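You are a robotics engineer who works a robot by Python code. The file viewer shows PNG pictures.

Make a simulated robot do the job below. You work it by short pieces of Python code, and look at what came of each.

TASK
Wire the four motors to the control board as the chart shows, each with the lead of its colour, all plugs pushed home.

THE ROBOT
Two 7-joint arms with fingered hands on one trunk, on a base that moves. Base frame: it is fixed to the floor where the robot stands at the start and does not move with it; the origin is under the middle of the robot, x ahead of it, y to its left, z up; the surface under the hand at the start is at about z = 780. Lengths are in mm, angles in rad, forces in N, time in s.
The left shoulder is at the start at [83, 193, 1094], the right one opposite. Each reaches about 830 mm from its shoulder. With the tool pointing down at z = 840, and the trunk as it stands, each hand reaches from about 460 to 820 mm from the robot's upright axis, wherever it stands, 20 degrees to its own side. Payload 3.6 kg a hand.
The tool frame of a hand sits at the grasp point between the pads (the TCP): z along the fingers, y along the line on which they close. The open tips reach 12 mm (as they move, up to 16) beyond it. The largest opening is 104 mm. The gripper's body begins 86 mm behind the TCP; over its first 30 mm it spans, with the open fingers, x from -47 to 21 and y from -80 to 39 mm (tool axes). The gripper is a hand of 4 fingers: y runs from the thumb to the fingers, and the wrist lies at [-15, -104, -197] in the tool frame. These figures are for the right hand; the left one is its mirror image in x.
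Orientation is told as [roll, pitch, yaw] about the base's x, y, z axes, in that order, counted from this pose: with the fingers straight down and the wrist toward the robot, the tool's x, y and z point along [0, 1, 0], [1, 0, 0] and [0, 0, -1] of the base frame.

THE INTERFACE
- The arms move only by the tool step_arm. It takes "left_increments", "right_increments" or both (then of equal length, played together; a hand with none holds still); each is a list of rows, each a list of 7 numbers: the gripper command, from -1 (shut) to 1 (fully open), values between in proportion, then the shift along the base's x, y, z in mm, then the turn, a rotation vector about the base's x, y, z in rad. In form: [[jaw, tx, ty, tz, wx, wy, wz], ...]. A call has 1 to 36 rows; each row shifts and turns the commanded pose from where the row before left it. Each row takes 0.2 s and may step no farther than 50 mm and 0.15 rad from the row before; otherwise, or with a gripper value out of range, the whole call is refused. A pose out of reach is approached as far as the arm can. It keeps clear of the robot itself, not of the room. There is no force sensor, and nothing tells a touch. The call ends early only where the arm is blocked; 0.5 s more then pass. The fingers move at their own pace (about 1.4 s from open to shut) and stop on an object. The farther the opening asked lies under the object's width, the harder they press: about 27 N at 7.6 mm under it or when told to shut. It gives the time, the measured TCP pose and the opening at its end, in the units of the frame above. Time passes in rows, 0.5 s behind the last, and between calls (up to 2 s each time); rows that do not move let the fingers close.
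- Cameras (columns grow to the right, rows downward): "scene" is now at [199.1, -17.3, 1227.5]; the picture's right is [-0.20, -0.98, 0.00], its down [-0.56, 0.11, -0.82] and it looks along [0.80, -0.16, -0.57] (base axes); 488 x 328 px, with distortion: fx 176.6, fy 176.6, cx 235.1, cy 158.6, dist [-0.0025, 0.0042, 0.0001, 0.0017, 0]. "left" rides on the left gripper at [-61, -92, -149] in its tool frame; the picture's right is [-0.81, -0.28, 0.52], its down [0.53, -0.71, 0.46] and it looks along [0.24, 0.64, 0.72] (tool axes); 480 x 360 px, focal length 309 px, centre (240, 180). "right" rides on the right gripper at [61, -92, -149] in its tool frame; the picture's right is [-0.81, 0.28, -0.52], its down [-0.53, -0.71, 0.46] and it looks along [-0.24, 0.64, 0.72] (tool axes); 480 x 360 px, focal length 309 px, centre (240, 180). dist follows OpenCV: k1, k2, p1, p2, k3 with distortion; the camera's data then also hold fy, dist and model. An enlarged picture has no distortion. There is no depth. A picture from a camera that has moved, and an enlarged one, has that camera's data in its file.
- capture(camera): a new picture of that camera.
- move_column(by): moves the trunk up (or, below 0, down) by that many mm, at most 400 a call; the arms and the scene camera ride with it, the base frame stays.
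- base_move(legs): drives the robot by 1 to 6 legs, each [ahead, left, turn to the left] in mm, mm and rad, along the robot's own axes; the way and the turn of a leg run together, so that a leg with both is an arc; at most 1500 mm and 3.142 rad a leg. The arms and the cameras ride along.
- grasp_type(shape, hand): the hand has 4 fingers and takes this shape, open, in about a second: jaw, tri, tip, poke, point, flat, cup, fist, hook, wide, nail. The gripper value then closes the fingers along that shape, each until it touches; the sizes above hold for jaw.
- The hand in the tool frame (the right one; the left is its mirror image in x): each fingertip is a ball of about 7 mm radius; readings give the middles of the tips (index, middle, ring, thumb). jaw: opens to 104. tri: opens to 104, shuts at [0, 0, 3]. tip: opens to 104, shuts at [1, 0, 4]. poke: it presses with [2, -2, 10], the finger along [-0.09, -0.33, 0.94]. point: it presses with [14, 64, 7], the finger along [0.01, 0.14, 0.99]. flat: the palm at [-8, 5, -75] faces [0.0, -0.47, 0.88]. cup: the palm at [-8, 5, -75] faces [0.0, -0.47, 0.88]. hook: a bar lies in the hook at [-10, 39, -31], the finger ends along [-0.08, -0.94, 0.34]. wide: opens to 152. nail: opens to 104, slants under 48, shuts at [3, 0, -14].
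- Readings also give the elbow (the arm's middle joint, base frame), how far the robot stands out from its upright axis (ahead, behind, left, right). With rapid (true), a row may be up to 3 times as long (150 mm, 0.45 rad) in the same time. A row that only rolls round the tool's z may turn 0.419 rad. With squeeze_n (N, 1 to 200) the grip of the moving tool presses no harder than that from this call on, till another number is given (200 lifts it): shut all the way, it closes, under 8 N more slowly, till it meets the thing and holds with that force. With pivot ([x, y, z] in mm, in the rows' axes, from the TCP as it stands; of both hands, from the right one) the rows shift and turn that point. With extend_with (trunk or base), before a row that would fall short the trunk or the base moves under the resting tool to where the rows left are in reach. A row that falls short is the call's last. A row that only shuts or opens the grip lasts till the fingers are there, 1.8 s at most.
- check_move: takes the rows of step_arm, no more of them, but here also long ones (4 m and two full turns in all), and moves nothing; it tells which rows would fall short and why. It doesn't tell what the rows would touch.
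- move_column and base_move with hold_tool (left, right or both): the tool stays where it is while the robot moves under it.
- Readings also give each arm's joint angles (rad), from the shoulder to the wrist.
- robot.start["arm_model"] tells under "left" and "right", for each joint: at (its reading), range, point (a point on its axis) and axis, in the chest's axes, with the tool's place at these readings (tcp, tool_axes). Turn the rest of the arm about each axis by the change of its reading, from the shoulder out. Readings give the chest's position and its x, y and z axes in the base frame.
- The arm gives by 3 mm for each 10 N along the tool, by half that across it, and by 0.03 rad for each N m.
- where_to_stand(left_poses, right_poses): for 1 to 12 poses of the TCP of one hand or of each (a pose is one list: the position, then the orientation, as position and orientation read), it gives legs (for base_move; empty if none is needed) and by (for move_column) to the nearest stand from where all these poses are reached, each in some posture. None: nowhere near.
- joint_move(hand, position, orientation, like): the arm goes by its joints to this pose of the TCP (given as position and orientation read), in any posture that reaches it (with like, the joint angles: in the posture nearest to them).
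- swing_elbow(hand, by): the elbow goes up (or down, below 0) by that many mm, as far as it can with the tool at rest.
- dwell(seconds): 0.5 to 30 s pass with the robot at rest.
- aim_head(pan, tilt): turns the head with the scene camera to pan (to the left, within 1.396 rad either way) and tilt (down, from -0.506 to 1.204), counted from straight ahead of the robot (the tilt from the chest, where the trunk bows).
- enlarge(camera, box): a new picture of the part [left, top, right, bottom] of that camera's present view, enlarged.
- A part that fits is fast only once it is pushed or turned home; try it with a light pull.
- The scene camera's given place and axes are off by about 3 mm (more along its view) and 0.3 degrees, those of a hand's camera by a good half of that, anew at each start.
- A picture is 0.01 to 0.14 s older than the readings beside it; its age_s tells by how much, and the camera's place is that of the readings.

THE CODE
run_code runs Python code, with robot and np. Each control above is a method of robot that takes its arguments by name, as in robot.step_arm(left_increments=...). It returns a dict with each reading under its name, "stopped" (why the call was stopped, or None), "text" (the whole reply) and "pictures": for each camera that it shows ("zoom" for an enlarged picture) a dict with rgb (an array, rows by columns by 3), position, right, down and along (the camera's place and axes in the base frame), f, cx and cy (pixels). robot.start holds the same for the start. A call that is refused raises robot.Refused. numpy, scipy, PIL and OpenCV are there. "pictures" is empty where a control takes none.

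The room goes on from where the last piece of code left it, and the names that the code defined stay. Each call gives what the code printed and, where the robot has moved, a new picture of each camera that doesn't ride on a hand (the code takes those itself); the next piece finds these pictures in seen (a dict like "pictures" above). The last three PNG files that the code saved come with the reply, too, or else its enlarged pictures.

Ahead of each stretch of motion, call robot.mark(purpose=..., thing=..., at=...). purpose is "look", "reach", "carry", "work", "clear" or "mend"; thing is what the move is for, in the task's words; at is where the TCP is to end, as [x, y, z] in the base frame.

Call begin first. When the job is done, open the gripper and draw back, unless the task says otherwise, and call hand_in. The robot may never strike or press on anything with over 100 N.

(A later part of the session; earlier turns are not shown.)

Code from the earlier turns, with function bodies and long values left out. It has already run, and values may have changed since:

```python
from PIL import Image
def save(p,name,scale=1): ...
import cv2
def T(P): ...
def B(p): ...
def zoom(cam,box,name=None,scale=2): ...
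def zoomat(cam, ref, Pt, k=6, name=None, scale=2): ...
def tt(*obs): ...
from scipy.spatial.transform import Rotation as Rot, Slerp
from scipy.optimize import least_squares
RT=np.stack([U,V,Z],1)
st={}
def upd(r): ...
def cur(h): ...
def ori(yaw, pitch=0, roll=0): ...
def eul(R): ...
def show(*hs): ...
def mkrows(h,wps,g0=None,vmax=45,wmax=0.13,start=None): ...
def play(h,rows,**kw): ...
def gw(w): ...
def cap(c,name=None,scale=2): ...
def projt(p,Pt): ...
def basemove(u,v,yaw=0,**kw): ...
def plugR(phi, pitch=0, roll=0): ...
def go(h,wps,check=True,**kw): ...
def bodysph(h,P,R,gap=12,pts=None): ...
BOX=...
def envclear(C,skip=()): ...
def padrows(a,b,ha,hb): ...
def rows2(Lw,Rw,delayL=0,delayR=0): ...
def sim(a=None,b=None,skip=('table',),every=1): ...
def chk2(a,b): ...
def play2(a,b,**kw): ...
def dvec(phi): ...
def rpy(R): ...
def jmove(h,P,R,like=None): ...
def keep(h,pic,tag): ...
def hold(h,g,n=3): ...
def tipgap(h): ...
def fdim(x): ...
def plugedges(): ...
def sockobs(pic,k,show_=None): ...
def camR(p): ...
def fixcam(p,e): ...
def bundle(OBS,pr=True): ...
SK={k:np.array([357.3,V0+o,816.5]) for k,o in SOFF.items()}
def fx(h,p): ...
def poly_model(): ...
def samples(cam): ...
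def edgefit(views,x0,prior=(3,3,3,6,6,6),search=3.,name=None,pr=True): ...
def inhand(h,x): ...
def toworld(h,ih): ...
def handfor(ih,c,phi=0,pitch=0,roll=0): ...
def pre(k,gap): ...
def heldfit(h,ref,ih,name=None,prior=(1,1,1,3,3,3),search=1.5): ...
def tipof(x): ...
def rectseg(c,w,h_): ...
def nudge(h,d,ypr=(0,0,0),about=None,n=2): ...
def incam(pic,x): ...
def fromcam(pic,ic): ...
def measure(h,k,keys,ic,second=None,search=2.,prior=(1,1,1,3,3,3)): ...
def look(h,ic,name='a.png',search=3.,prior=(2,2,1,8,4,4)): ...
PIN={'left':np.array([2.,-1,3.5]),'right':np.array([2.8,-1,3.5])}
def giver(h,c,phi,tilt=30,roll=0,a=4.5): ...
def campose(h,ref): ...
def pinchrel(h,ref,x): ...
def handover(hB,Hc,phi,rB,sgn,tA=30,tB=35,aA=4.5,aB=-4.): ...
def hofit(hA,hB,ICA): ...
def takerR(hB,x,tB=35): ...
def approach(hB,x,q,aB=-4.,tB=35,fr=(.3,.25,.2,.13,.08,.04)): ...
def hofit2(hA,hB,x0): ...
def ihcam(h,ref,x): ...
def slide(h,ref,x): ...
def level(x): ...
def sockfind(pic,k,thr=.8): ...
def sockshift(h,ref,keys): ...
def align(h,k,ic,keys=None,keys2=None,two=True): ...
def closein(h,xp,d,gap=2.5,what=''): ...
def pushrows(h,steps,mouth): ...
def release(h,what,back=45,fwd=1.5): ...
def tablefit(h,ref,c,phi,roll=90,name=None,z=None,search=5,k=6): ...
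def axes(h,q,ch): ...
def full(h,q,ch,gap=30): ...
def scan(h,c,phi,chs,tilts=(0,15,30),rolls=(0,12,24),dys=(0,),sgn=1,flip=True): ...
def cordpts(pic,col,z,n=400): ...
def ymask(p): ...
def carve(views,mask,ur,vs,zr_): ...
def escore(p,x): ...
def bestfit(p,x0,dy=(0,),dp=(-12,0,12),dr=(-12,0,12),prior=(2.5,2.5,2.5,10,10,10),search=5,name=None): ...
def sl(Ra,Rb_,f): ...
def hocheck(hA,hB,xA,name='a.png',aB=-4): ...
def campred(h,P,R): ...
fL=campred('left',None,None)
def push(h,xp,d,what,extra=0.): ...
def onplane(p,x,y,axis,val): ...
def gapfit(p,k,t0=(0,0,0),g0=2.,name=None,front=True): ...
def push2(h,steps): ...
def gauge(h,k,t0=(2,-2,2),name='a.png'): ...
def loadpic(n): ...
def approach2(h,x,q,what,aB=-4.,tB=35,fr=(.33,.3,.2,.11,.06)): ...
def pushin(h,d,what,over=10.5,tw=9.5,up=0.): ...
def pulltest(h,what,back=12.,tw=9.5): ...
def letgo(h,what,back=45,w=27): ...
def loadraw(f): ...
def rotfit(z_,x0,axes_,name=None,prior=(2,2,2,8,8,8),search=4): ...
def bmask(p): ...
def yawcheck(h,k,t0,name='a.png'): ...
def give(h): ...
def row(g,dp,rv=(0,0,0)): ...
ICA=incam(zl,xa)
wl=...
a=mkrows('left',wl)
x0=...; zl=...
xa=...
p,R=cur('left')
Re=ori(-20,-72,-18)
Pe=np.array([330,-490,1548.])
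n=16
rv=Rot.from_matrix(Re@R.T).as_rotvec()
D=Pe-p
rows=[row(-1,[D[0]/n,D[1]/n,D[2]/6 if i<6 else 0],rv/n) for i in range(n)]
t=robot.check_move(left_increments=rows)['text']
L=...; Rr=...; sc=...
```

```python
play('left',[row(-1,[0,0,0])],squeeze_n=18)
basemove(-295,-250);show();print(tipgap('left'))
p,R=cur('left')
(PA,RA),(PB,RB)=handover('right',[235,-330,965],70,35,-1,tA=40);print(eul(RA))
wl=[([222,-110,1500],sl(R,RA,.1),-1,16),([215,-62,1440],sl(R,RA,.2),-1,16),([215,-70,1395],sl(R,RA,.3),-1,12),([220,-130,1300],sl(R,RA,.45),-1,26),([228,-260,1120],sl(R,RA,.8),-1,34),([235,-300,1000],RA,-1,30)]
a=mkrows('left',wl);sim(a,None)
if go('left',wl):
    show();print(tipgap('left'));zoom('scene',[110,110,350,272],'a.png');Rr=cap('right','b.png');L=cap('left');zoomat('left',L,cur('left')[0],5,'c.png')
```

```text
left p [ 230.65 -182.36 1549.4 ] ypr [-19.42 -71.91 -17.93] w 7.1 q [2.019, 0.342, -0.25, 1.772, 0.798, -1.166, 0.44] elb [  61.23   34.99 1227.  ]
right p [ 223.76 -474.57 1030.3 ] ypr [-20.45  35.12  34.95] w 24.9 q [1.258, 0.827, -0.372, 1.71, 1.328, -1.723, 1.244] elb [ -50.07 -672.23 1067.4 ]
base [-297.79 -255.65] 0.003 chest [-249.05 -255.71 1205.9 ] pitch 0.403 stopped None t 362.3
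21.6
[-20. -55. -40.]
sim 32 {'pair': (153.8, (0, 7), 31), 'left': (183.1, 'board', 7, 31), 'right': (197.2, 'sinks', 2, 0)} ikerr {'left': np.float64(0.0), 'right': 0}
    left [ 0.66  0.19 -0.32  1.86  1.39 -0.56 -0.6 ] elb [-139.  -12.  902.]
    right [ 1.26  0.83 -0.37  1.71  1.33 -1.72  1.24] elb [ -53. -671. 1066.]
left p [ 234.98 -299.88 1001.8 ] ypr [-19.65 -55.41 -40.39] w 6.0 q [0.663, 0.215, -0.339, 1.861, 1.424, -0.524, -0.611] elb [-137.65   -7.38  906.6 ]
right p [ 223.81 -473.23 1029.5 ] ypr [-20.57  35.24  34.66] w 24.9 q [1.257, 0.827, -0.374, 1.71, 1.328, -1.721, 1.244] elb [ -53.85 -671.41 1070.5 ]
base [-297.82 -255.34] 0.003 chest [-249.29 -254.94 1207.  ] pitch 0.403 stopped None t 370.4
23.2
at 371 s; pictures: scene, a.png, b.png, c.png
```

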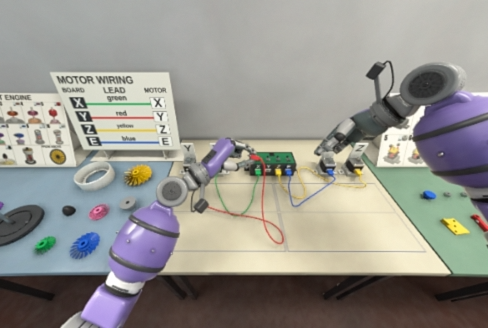

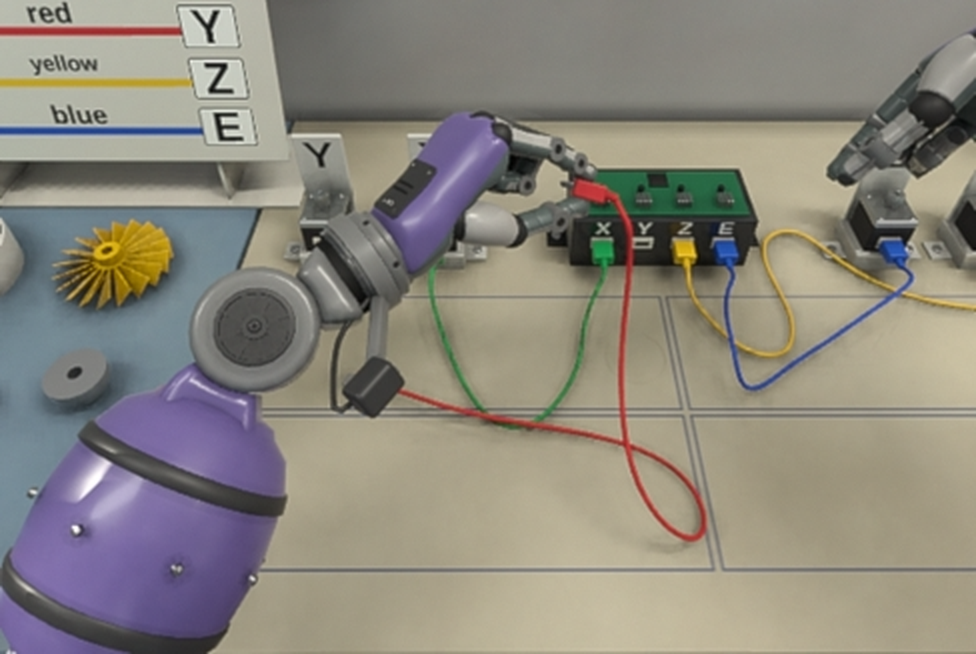

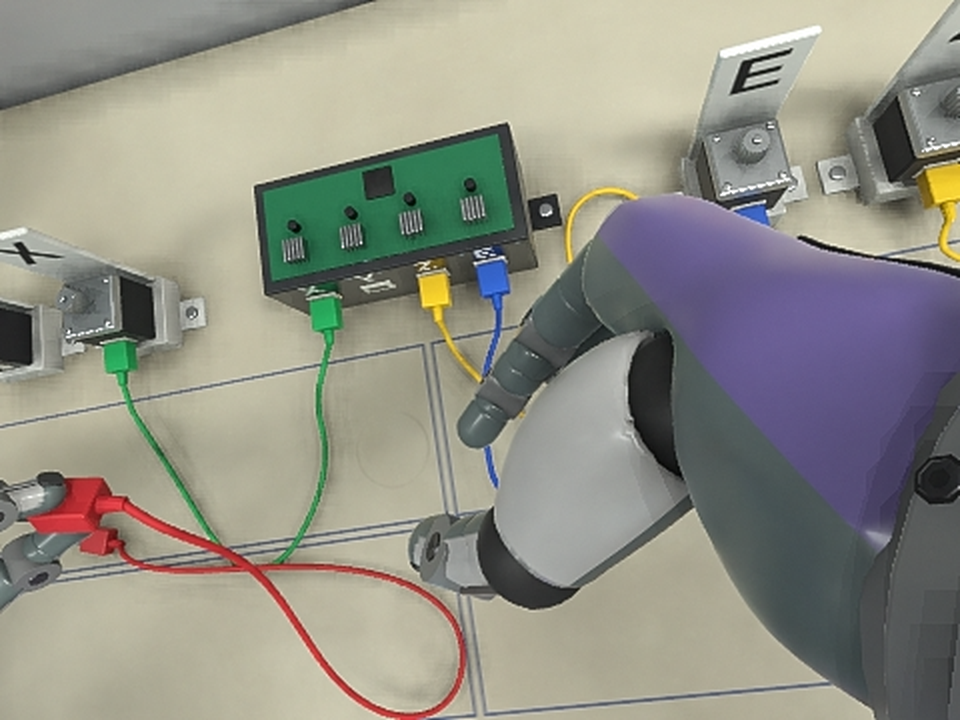

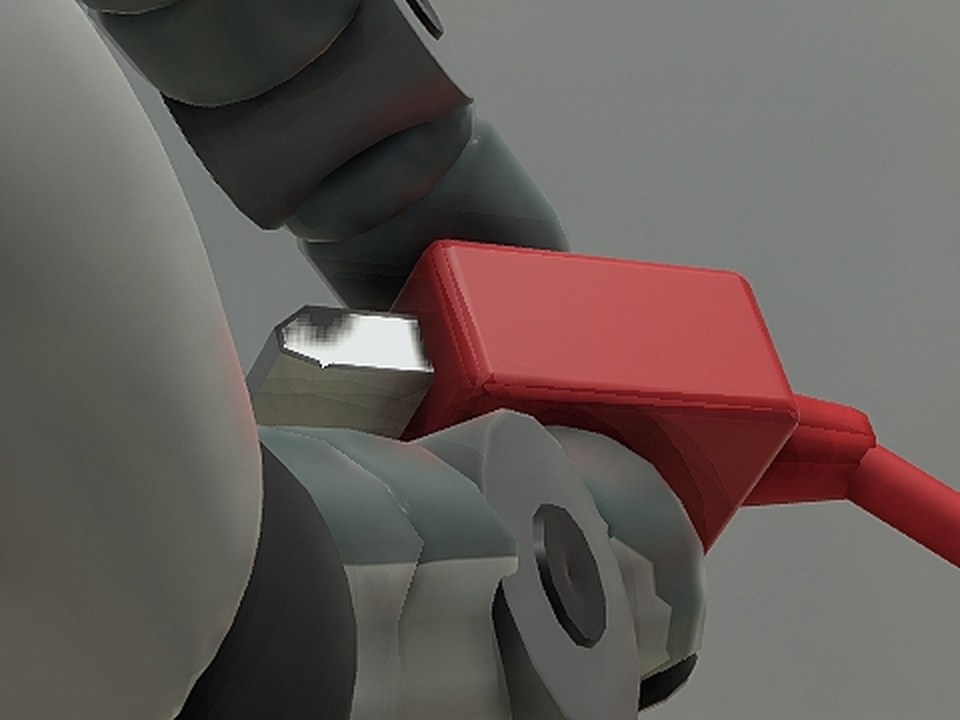

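```python
p,R=campose('left',L);pin=p+R@PIN['left'];x0=fromcam(fx('left',L),ICA);zl=fx('left',zoomat('left',L,x0[:3],5))
out=[]
for az in (-60,-45,-30,30,45,60):
    Rp=plugR(*x0[3:])@plugR(az,0,0);c=pin-5.2*Rp[:,0];xs=np.r_[c,Rot.from_matrix(Rp).as_euler('xyz',degrees=True)[::-1]]
    x=edgefit([zl],xs,prior=(1.5,1.5,1.5,8,8,8),search=4,pr=False);out.append((escore(zl,x),az,x))
out.sort(key=lambda o:-o[0]);print([(round(o[0],2),o[1]) for o in out])
xa=rotfit(zl,out[0][2],[(a_,b_) for a_ in(-6,0,6) for b_ in(-8,0,8)],name='a.png',prior=(1.5,1.5,1.5,8,8,8),search=3);pinchrel('left',L,xa)
zr=fx('right',zoomat('right',Rr,xa[:3],6));xr=rotfit(zr,xa,[(a_,b_) for a_ in(-6,6) for b_ in(-6,6)],name='b.png',prior=(2.5,2.5,2.5,6,6,6),search=6)
```

```text
[(5.96, 30), (3.76, 45), (3.52, 60), (3.43, -45), (2.87, -60), (2.85, -30)]
scores [6.01, 6.0, 5.99, 5.98, 5.98]
edgefit [ 236.4  -304.48  998.17   82.58  -13.5    41.56] n [208]
pinch in plug axes [4.29 0.21 0.27] pinch line [0.08 0.13 0.99]
scores [5.93, 5.18, 5.12, 4.92]
edgefit [ 236.51 -310.94 1004.17   83.16   -6.68   38.62] n [173]
at 371 s; pictures: a.png, b.png
```

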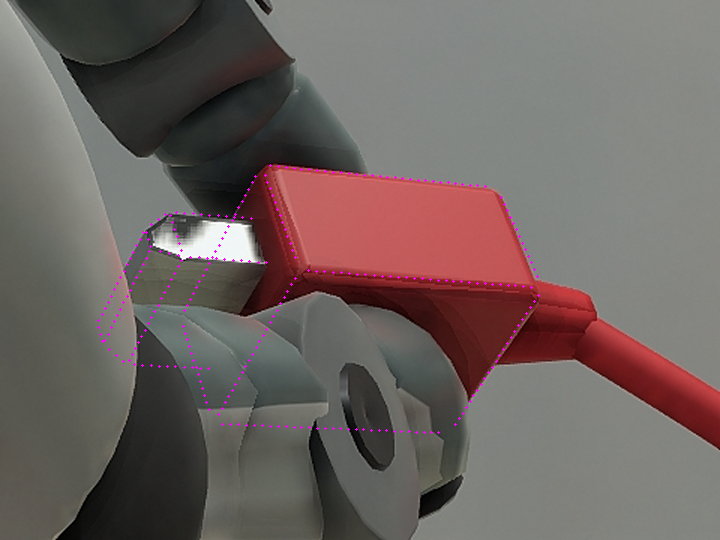

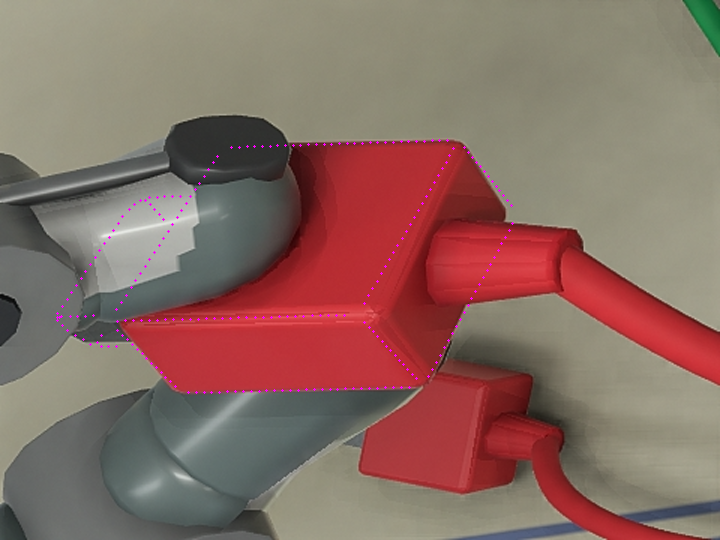

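```python
ICA=incam(zl,xa);xm=np.r_[xa[:3]*.7+xr[:3]*.3,(xa[3:]+xr[3:])/2]
RB=takerR('right',xm,35);PB=xm[:3]-4*plugR(*xm[3:])[:,0]-RB@PIN['right'];print(PB,eul(RB))
wps=[(PB-45*RB[:,2],RB,gw(34),28)];b=mkrows('right',wps);sim(None,b);b2=mkrows('right',wps+[(PB,RB,gw(34),25)]);sim(None,b2)
t=robot.check_move(right_increments=b2)['text'];print(t[:60])
if 'short' not in t:
    robot.mark(purpose='reach',thing='red lead, near plug (handover)',at=list(B(PB)))
    play('right',b,squeeze_n=200)
    xA,xB,q,q2=hofit('left','right',ICA)
```

```text
[ 236.98 -314.78  998.83] [ 1.26 39.35 48.09]
sim 5 {'pair': (34.4, (0, 7), 4), 'left': (184.4, 'board', 7, 0), 'right': (163.1, 'sinks', 2, 4)} ikerr {'left': 0, 'right': np.float64(0.0)}
    left [ 0.66  0.21 -0.34  1.86  1.42 -0.52 -0.61] elb [-138.   -5.  905.]
    right [ 1.39  0.51 -0.49  1.43  1.36 -1.67  1.09] elb [   9. -588. 1055.]
sim 7 {'pair': (12.8, (0, 7), 6), 'left': (184.4, 'board', 7, 0), 'right': (152.6, 'sinks', 4, 6)} ikerr {'left': 0, 'right': np.float64(0.0)}
    left [ 0.66  0.21 -0.34  1.86  1.42 -0.52 -0.61] elb [-138.   -5.  905.]
    right [ 1.3   0.49 -0.52  1.55  1.31 -1.62  1.17] elb [  -1. -581. 1033.]
every row is in reach
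right fingertips at the last pose, as 
edgefit [ 236.25 -304.61  998.4    82.71  -13.59   41.4 ] n [204]
edgefit [ 236.4  -305.1   999.16   81.33  -14.83   42.43] n [174]
giver: pinch in plug axes [4.23 0.23 0.32] pinch line [0.08 0.13 0.99]
taker: pinch in plug axes [-26.37   2.81  42.25] pinch line [-0.04 -1.    0.04]
taker by giver cam: pinch in plug axes [-27.96   2.78  42.2 ] pinch line [-0.04 -1.    0.02]
at 372 s; pictures: scene, a.png, b.png
```

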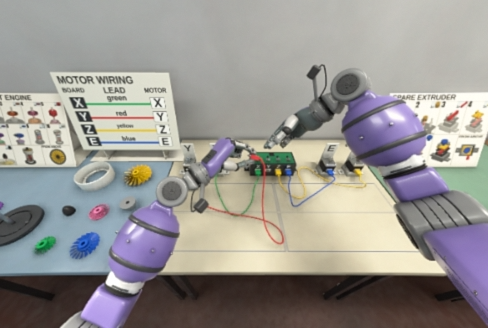

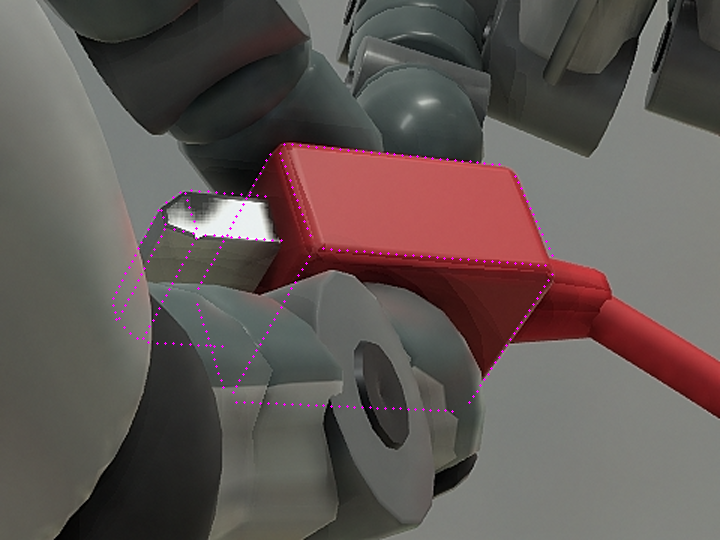

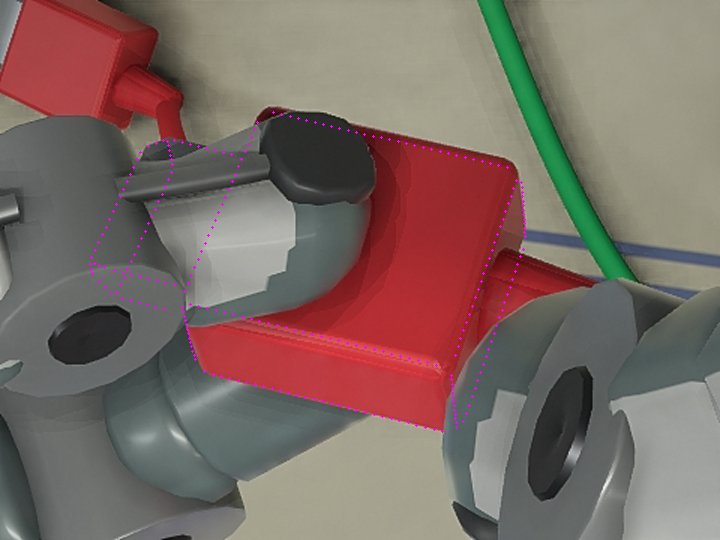

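```python
xm=(xA+xB)/2
approach('right',xm,(q+q2)/2-[0,0,1.2],aB=-3.)
rA=cap('left');zA=fx('left',zoomat('left',rA,xA[:3],5));xA=edgefit([zA],fromcam(zA,incam(zl,xa)),prior=(1,1,1,3,3,3),search=2)
rB=cap('right');zB=fx('right',zoomat('right',rB,xm[:3],5));xB=edgefit([zB],xm,prior=(1.5,1.5,1.5,3,3,3),search=3,name='b.png');q=pinchrel('right',rB,xB)
hocheck('left','right',xA,'a.png',aB=-3)
```

```text
edgefit [ 236.31 -304.3   998.37   82.31  -13.66   41.69] n [211]
edgefit [ 235.53 -305.8  1000.92   81.19  -16.52   42.8 ] n [189]
pinch in plug axes [-4.4  -0.94 -1.07] pinch line [-0.01 -1.    0.01]
index [ -8.27 -24.54  -1.55] thumb [-9.21 24.55 -1.18]
at 374 s; pictures: scene, b.png, a.png
```

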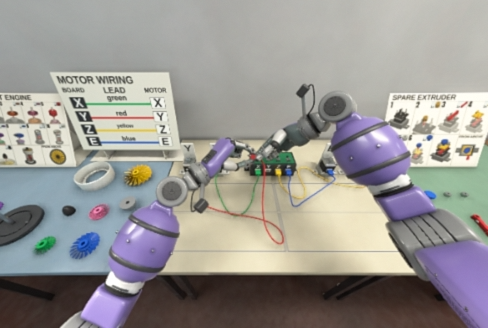

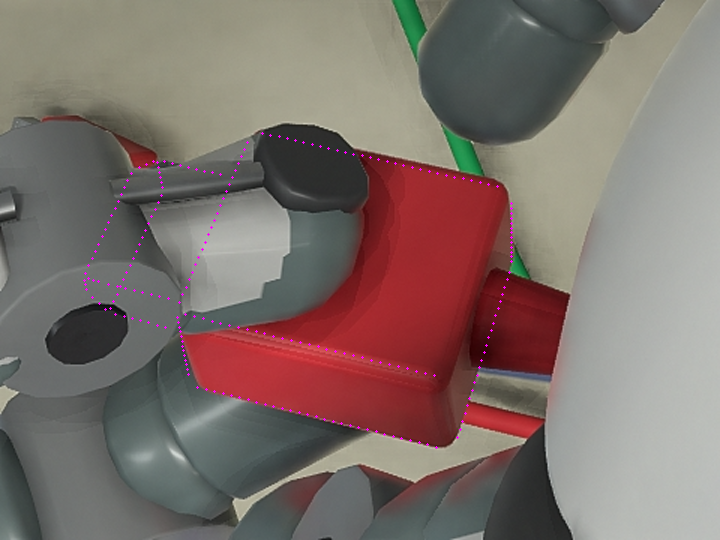

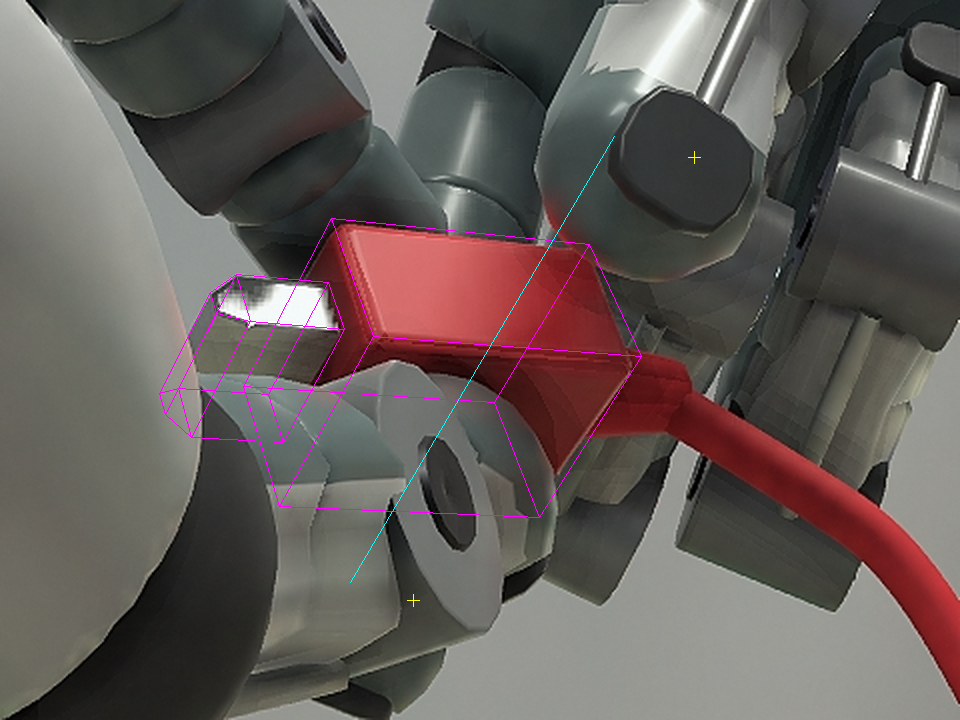

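```python
Rp=plugR(*xA[3:])
play('right',[row(gw(28),Rp@[1.,.3,1.3])]+[row(-1,[0,0,0])]*4)
print(tipgap('right'),st['right_fingertips'],tipgap('left'))
L=cap('left');Rr=cap('right');zoomat('left',L,xA[:3],5,'a.png');zoomat('right',Rr,xB[:3],5,'b.png');
```

```text
27.7 [[0.5, 12.5, 3.2], [-8.7, -3.8, -56.8], [-24.9, -5.8, -64.8], [0.1, -15.2, 2.2]] 21.1
at 376 s; pictures: scene, a.png, b.png
```

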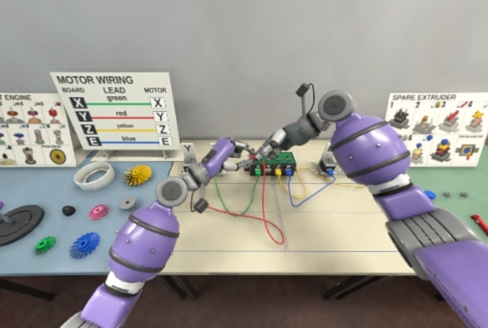

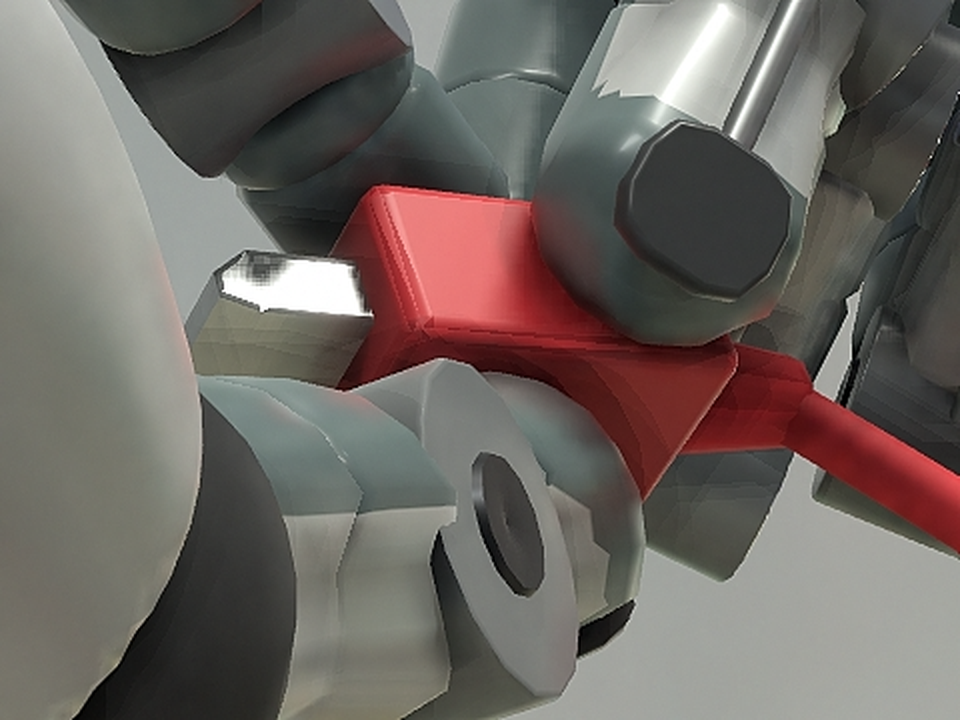

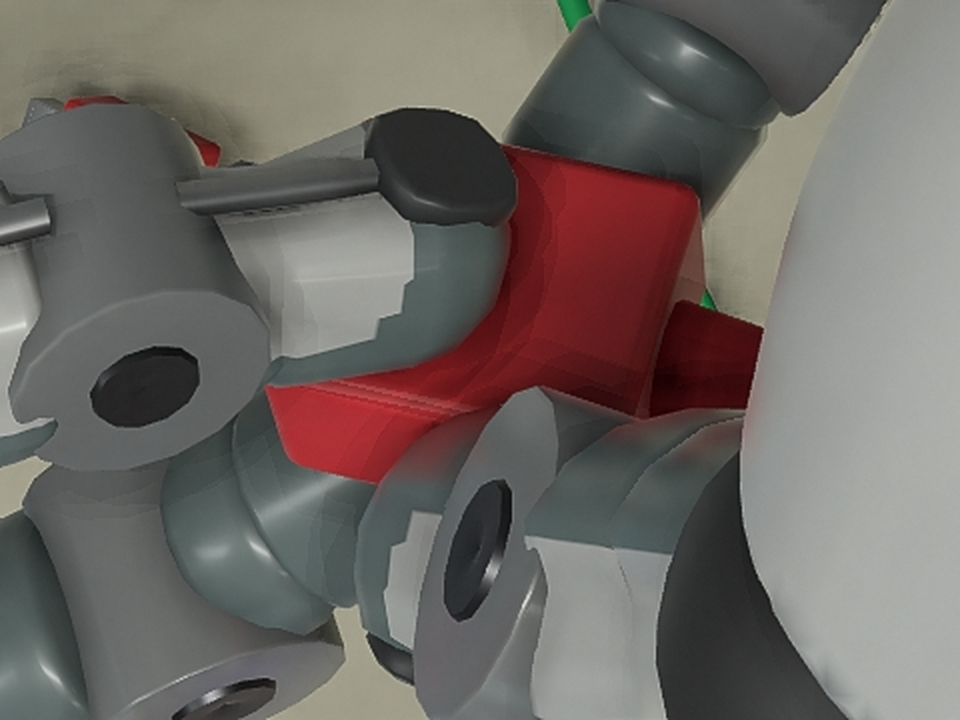

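```python
pL,RL=cur('left');Pb=pL-55*RL[:,2]
robot.mark(purpose='clear',thing='red lead, near plug',at=list(B(Pb)))
play('left',[[gw(26),0,0,0,0,0,0]]*3+mkrows('left',[(Pb,None,gw(26),18)],g0=gw(26)))
Rr=cap('right');zz=fx('right',zoomat('right',Rr,xB[:3]+5*dvec(82),5))
xh=bestfit(zz,xB,dp=(-5,5),dr=(-5,5),prior=(1.5,1.5,1.5,6,6,6),search=3,name='a.png');xh=slide('right',Rr,xh);pinchrel('right',Rr,xh)
IH=ihcam('right',Rr,xh);IC=incam(zz,xh);print(tipgap('right'))
P1,R1=handfor(IH,pre('bY',12));print(P1,eul(R1))
pL,RL=cur('left');pR,RR0=cur('right');PLp=np.array([215,-125,915.]);RLp=ori(-25,-35,-30);print(fL(PLp,RLp,SK['bY']))
a,b=rows2([(PLp,RLp,gw(24),25)],[([240,-350,950],sl(RR0,R1,.45),-1,22),(P1+[-45,0,45],R1,-1,22),(P1+[-12,0,8],R1,-1,18),(P1,R1,-1,8)],delayR=1)
sim(a,b);chk2(a,b)
```

```text
scores [6.32, 6.3, 6.29, 6.28]
edgefit [ 237.8  -307.36 1001.84   83.6   -12.59   41.14] n [198]
slide 2.02
pinch in plug axes [-2.42 -0.75 -1.67] pinch line [ 0.01 -1.   -0.  ]
27.7
[ 318.25 -382.99  815.93] [-89.62   0.27  36.98]
[335. 208. 482.]
sim 20 {'pair': (57.9, (0, 7), 0), 'left': (142.3, 'motX', 0, 6), 'right': (30.5, 'board', 7, 19)} ikerr {'left': np.float64(0.0), 'right': np.float64(0.0)}
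    left [ 0.53  0.59 -0.12  1.85  1.54 -0.76 -0.48] elb [-180.  109.  941.]
    right [ 1.13  0.19 -0.95  1.34 -0.23 -1.73  2.51] elb [ -21. -482.  969.]
reach ok
at 379 s; pictures: scene, a.png
```

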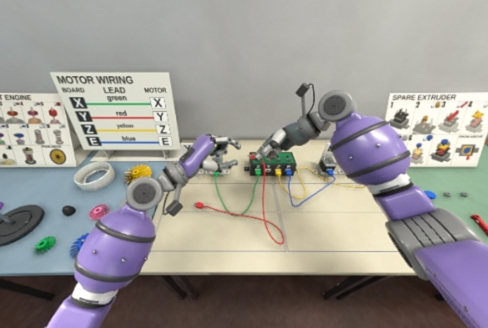

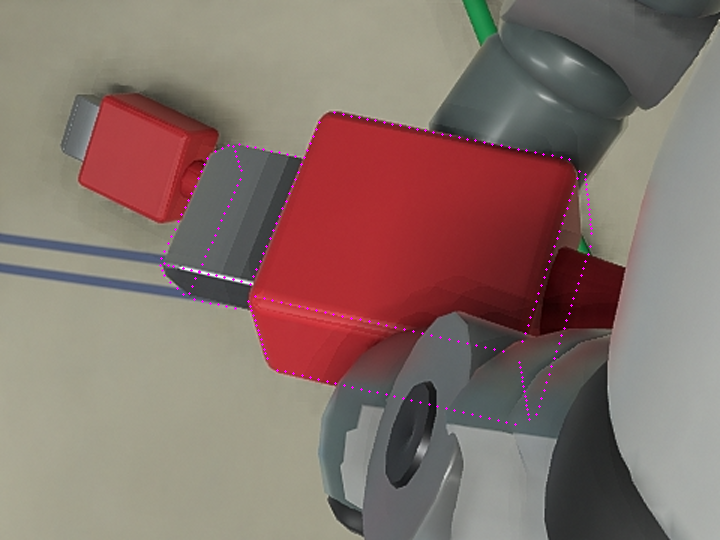

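```python
for k in ('bX','bZ','bE','mX','mE','mZ'):
    v=SK[k][1];BOX['pl'+k]=([333,v-10,810],[357,v+10,823.2]);BOX['bt'+k]=([318,v-4,812],[333,v+4,820.5])
for tw in (0,10,20):
    Rt=Rot.from_rotvec(R1[:,2]*np.radians(tw)).as_matrix()@R1;C=bodysph('right',P1+[21,0,0],Rt,13);print(tw,envclear(C,skip=('table','board')))
C=bodysph('right',P1+[21,0,0],R1,24);print('open',envclear(C,skip=('table','board')))
sim(a,b)
robot.mark(purpose='carry',thing='red plug to board Y',at=list(B(P1)))
play2(a,b);show()
xp,d,IC=align('right','bY',IC,['bY'],['bY'])
cap('left','c.png');
```

```text
0 [(-0.5, 'plbZ', 2), (2.4, 'plbX', 9), (6.1, 'btbZ', 2)]
10 [(-0.3, 'plbZ', 2), (3.5, 'plbX', 9), (5.4, 'btbZ', 2)]
20 [(1.8, 'plbZ', 2), (4.8, 'btbZ', 3), (6.1, 'plbX', 9)]
open [(-4.5, 'plbZ', 2), (-0.7, 'plbX', 8), (1.4, 'btbZ', 2)]
sim 20 {'pair': (57.9, (0, 7), 0), 'left': (133.8, 'btmX', 0, 6), 'right': (8.3, 'btbZ', 2, 19)} ikerr {'left': np.float64(0.0), 'right': np.float64(0.0)}
    left [ 0.53  0.59 -0.12  1.85  1.54 -0.76 -0.48] elb [-180.  109.  941.]
    right [ 1.13  0.19 -0.95  1.34 -0.23 -1.73  2.51] elb [ -21. -482.  969.]
left p [ 215.74 -127.21  914.4 ] ypr [-24.69 -35.01 -30.08] w 20.5 q [0.532, 0.595, -0.129, 1.848, 1.546, -0.745, -0.485] elb [-178.89  109.5   940.4 ]
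right p [ 318.86 -383.14  816.2 ] ypr [-89.73   0.29  36.9 ] w 14.6 q [1.148, 0.19, -0.977, 1.335, -0.209, -1.735, 2.532] elb [ -15.25 -483.71  971.  ]
base [-297.82 -255.34] 0.003 chest [-249.24 -254.8  1206.5 ] pitch 0.404 stopped None t 383.6
edgefit [ 324.81 -378.99  819.43   -0.74    0.46   -1.82] n [196]
   slip [ 0.23  0.49  0.39 -0.61  0.49 -1.82]
bY 0.96 | shift [ 0.83 -1.72  1.46]
   d [-13.02   3.67   1.31]
bY 0.96 | shift [-0.3  -0.58  0.64]
edgefit [ 322.93 -376.63  817.38   -1.21   -0.52   -0.45] n [152]
   d [-13.77   4.72   0.43]
=> tip - socket [-12.18   2.63  -0.52] sd [0.35 0.39 0.49] ypr [-0.74  0.46 -1.82]
at 384 s; pictures: scene, a.png, b.png, c.png
```

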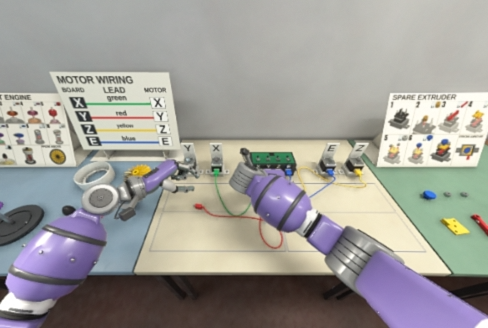

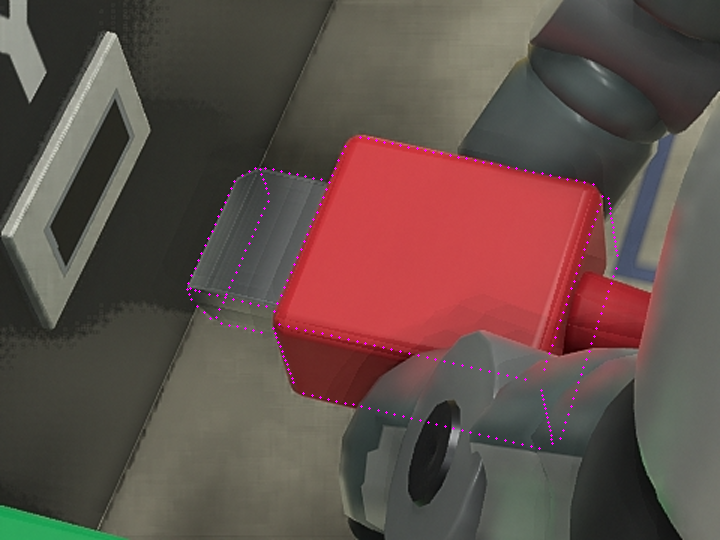

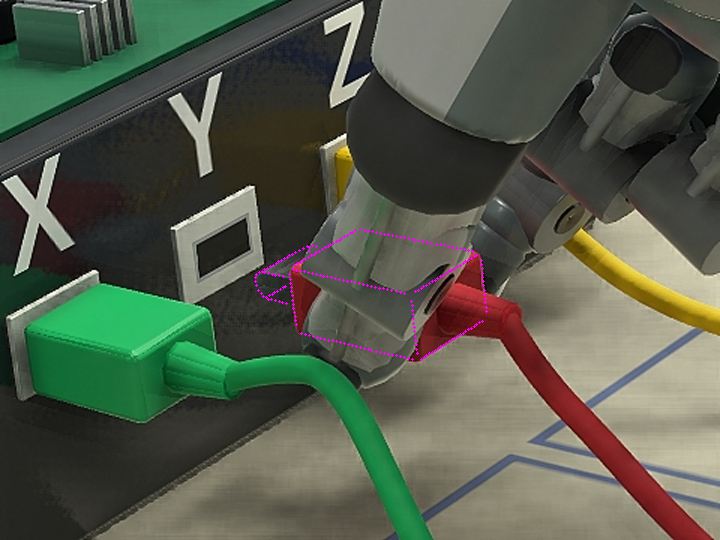

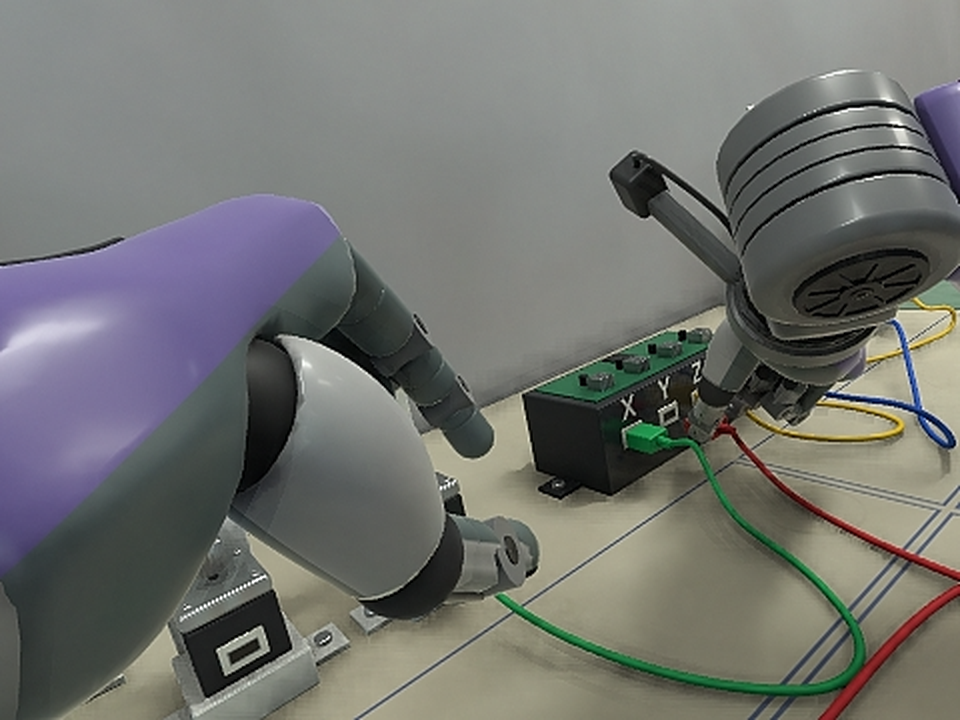

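```python
import inspect
print(xp,d)
show()
```

```text
[ 324.81 -378.99  819.43   -0.74    0.46   -1.82] [-12.18   2.63  -0.52]
left p [ 215.74 -127.21  914.4 ] ypr [-24.69 -35.01 -30.08] w 20.5 q [0.532, 0.595, -0.129, 1.848, 1.546, -0.745, -0.485] elb [-178.89  109.5   940.4 ]
right p [ 318.86 -383.14  816.2 ] ypr [-89.73   0.29  36.9 ] w 14.6 q [1.148, 0.19, -0.977, 1.335, -0.209, -1.735, 2.532] elb [ -15.25 -483.71  971.  ]
base [-297.82 -255.34] 0.003 chest [-249.24 -254.8  1206.5 ] pitch 0.404 stopped None t 383.6
at 384 s; pictures: none, as the robot has not moved
```

```python
closein('right',xp,d,2.5,'red plug to board Y')
xp,d,IC=align('right','bY',IC,['bY'],['bY'])
show()
```

```text
edgefit [ 335.73 -382.65  817.81    2.41   -5.12    0.19] n [182]
   slip [ 0.26  0.04  0.08  2.57 -5.    0.48]
bY 0.9 | shift [ 1.25 -1.4   1.34]
   d [-2.61  0.8   1.78]
no bY | => tip - socket [-2.61  0.8   1.78] sd [0.84 1.   1.84] ypr [ 2.41 -5.12  0.19]
left p [ 215.87 -127.26  914.4 ] ypr [-24.69 -35.01 -30.08] w 20.5 q [0.532, 0.595, -0.129, 1.848, 1.546, -0.745, -0.485] elb [-178.89  109.5   940.4 ]
right p [ 329.2  -385.39  816.9 ] ypr [-89.15   1.78  37.59] w 14.6 q [1.154, 0.197, -0.958, 1.318, -0.197, -1.689, 2.529] elb [ -16.66 -486.42  971.8 ]
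base [-297.82 -255.34] 0.003 chest [-249.24 -254.8  1206.5 ] pitch 0.404 stopped None t 384.5
at 385 s; pictures: scene, a.png
```

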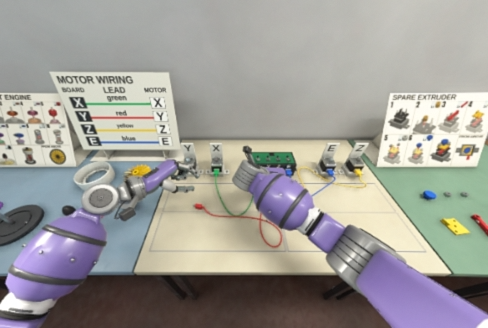

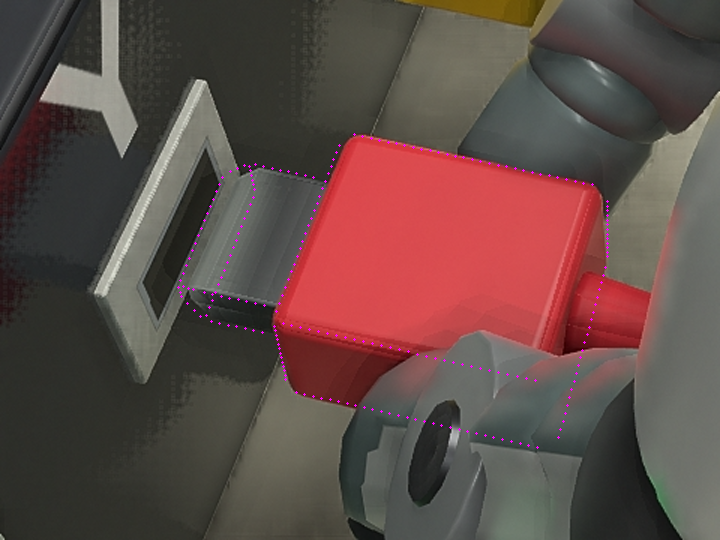

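```python
rl=cap('left');zl=fx('left',zoomat('left',rl,SK['bY']-[15,0,0],6,name='b.png',scale=2))
rr=cap('right');save(rr,'c.png') if False else None
Image.fromarray(cv2.resize(rr['rgb'],None,fx=2,fy=2,interpolation=cv2.INTER_CUBIC)).save('c.png')
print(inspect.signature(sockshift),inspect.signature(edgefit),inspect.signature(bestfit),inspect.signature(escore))
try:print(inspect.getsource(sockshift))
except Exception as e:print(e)
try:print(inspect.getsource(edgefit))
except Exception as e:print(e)
```

```text
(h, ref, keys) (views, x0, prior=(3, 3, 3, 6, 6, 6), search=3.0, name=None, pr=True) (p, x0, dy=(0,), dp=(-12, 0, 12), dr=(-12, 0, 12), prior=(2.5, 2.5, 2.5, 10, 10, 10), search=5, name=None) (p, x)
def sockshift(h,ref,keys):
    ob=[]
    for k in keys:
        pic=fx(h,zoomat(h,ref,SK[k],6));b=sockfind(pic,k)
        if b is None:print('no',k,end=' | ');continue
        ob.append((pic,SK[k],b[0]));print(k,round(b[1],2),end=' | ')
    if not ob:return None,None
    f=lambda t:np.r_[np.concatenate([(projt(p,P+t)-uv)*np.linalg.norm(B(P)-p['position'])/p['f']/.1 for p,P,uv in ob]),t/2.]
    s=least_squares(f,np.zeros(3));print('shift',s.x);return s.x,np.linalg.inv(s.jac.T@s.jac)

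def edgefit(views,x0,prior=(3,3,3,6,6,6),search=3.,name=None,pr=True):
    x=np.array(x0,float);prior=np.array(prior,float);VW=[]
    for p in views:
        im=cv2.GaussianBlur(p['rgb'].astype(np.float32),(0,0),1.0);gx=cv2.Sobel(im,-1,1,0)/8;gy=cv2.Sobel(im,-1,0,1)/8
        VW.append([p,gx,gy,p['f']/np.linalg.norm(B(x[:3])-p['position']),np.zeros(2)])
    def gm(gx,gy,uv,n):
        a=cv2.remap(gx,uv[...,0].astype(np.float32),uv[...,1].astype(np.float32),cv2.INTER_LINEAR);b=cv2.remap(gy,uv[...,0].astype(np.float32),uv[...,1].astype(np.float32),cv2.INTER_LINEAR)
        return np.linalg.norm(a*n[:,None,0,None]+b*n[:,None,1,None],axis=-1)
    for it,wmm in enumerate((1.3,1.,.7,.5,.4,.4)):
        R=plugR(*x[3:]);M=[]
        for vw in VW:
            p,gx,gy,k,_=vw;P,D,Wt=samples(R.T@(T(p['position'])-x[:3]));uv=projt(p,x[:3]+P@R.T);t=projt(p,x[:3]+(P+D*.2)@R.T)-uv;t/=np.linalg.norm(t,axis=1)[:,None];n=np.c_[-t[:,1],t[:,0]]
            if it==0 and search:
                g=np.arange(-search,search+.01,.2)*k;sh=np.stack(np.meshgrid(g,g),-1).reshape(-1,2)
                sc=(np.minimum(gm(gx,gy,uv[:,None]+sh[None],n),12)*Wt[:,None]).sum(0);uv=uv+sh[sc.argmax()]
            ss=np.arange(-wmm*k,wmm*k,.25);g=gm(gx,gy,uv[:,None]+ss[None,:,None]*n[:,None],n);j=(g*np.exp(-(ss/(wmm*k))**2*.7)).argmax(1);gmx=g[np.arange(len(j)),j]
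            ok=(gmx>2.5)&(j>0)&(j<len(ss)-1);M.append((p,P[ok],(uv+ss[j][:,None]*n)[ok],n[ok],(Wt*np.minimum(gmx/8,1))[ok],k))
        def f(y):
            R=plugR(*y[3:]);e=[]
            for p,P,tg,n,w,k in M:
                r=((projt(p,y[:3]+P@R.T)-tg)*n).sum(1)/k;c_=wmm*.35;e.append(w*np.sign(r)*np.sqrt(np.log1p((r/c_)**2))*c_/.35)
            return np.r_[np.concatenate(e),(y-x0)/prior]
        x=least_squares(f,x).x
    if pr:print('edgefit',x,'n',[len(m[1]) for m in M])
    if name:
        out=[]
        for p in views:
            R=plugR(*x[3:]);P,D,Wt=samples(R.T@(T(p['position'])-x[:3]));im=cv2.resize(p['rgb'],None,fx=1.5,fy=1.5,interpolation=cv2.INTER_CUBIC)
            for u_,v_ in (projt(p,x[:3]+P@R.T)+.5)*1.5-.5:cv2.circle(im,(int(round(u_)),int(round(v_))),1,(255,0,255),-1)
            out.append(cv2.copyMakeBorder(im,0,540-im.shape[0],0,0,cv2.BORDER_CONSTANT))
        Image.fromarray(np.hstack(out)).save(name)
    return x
at 385 s; pictures: b.png, c.png
```

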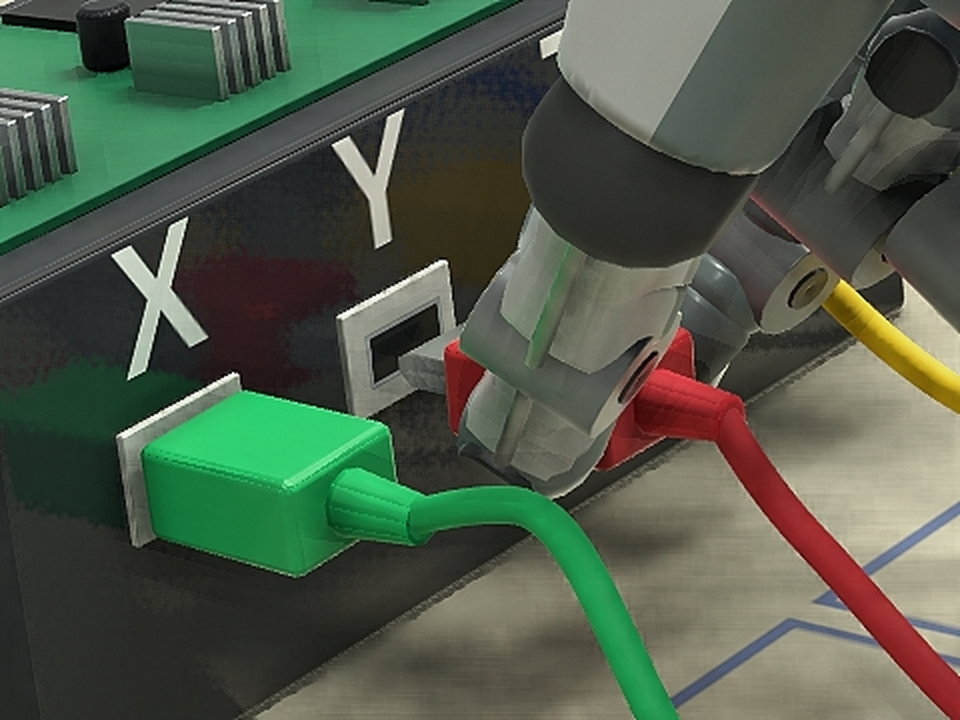

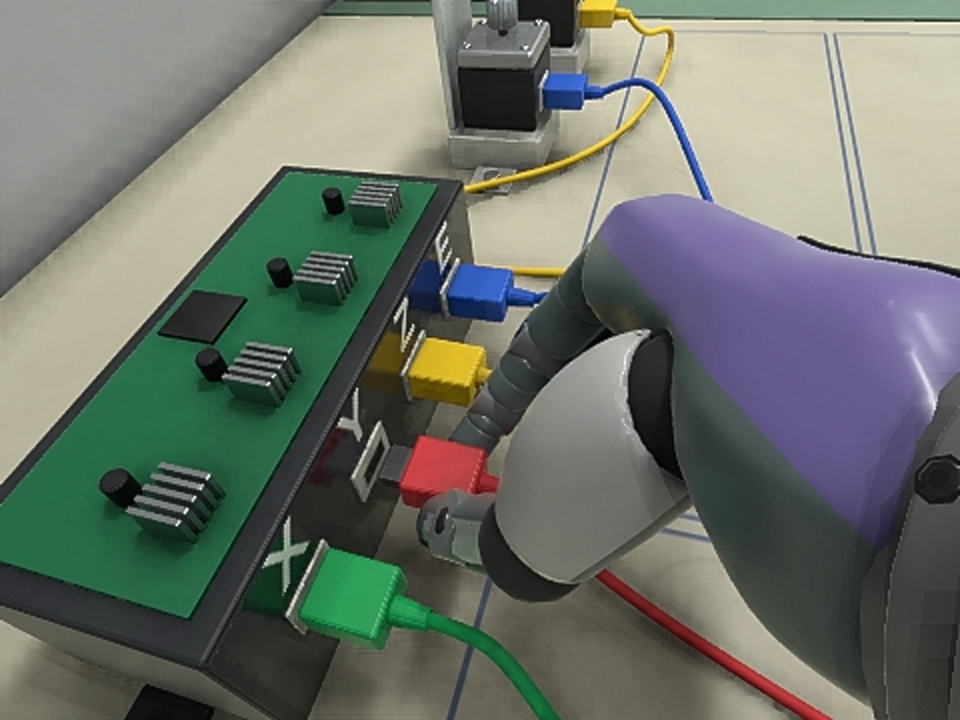

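```python
S=SK['bY']
cor=np.array([S+[0,10.6,6.9],S+[0,-10.6,6.9],S+[0,10.6,-6.9]]);uvs=(np.array([[341,317],[447,261],[357,417]])+.5)/2-.5
print(projt(zl,cor)*2)
s=least_squares(lambda t:np.r_[(projt(zl,cor+t)-uvs).ravel()/.7,t/2.],np.zeros(3));t2=s.x;print(t2,s.fun.round(1))
pr_=fx('right',zoomat('right',rr,xp[:3]+[8,0,0],5));t1,C1=sockshift('right',rr,['bY'])
def shifted(p,t):
    q=dict(p);q['position']=np.array(p['position'])-RT@t;return q
V1=shifted(pr_,t1);V2=shifted(zl,t2)
for p0 in(-5,0,4):
    x0=np.r_[xp[:3]-t1,0,p0,0];x=edgefit([V1],x0,prior=(1,1,1,4,4,4),search=2.,pr=False);print(p0,x,tipof(x)-S,escore(V1,x))
    x=edgefit([V1,V2],x0,prior=(1.5,1.5,1.5,4,4,4),search=2.,pr=False,name='a.png' if p0==0 else None);print('  both',x,tipof(x)-S,escore(V1,x),escore(V2,x))
```

```text
[[339.01 325.8 ]
 [446.92 266.81]
 [353.15 431.03]]
[ 1.84 -2.72 -0.  ] [ 0.2 -0.5  1.  -2.2 -1.2  2.8  0.9 -1.4 -0. ]
bY 0.9 | shift [ 1.25 -1.4   1.34]
-5 [ 334.45 -381.15  816.58    2.61   -5.35    0.37] [-2.66  0.97  1.98] 6.3998747172899435
  both [ 335.46 -383.08  813.43    1.97   -3.3     3.09] [-1.58 -1.18 -1.9 ] 5.924209501134265 5.680881506100338
0 [ 334.5  -381.21  816.49    2.46   -4.92    0.17] [-2.6   0.86  1.73] 6.419361962674632
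  both [ 335.46 -383.09  813.43    1.92   -3.2     2.99] [-1.58 -1.21 -1.94] 5.9152244178284965 5.639775867212734
4 [ 334.01 -380.93  816.94   -0.68    0.49   -0.2 ] [-3.    0.02  0.27] 6.264280931477716
  both [ 334.7  -381.98  815.31   -0.69    1.1    -0.88] [-2.31 -1.03 -1.58] 5.864632378370343 5.2700852879841475
at 385 s; pictures: a.png
```

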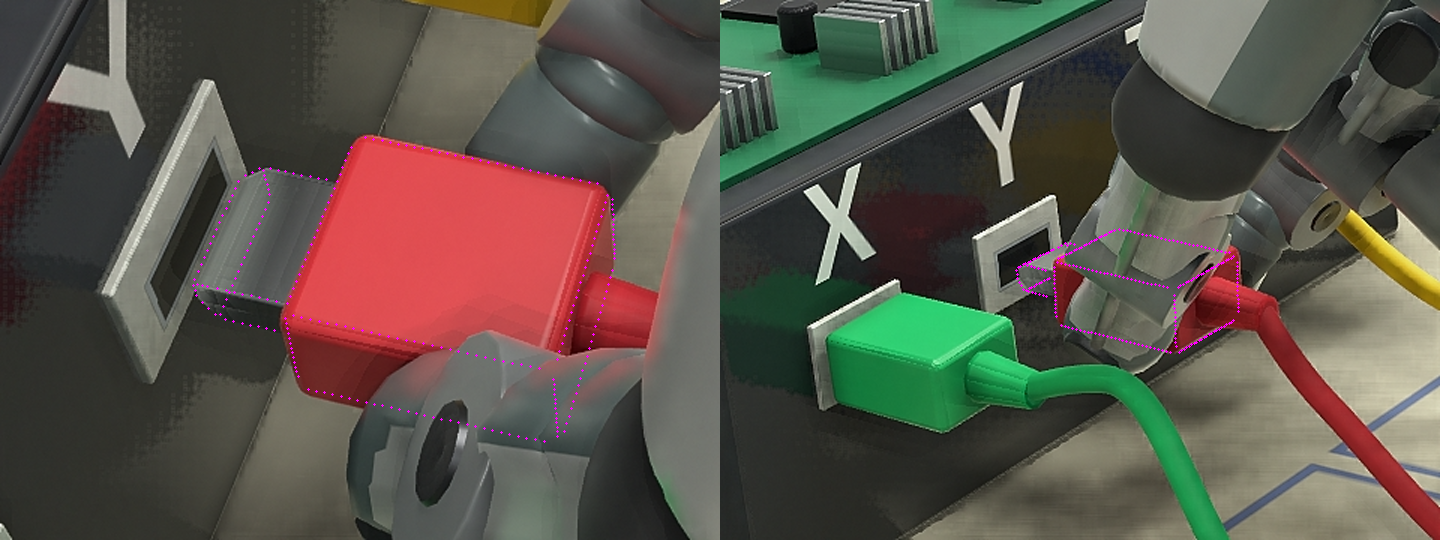

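```python
im=zl['rgb'][115:225,155:265];big=cv2.resize(im,None,fx=8,fy=8,interpolation=cv2.INTER_CUBIC);Image.fromarray(big).save('a.png')
```

```text
at 385 s; pictures: a.png
```

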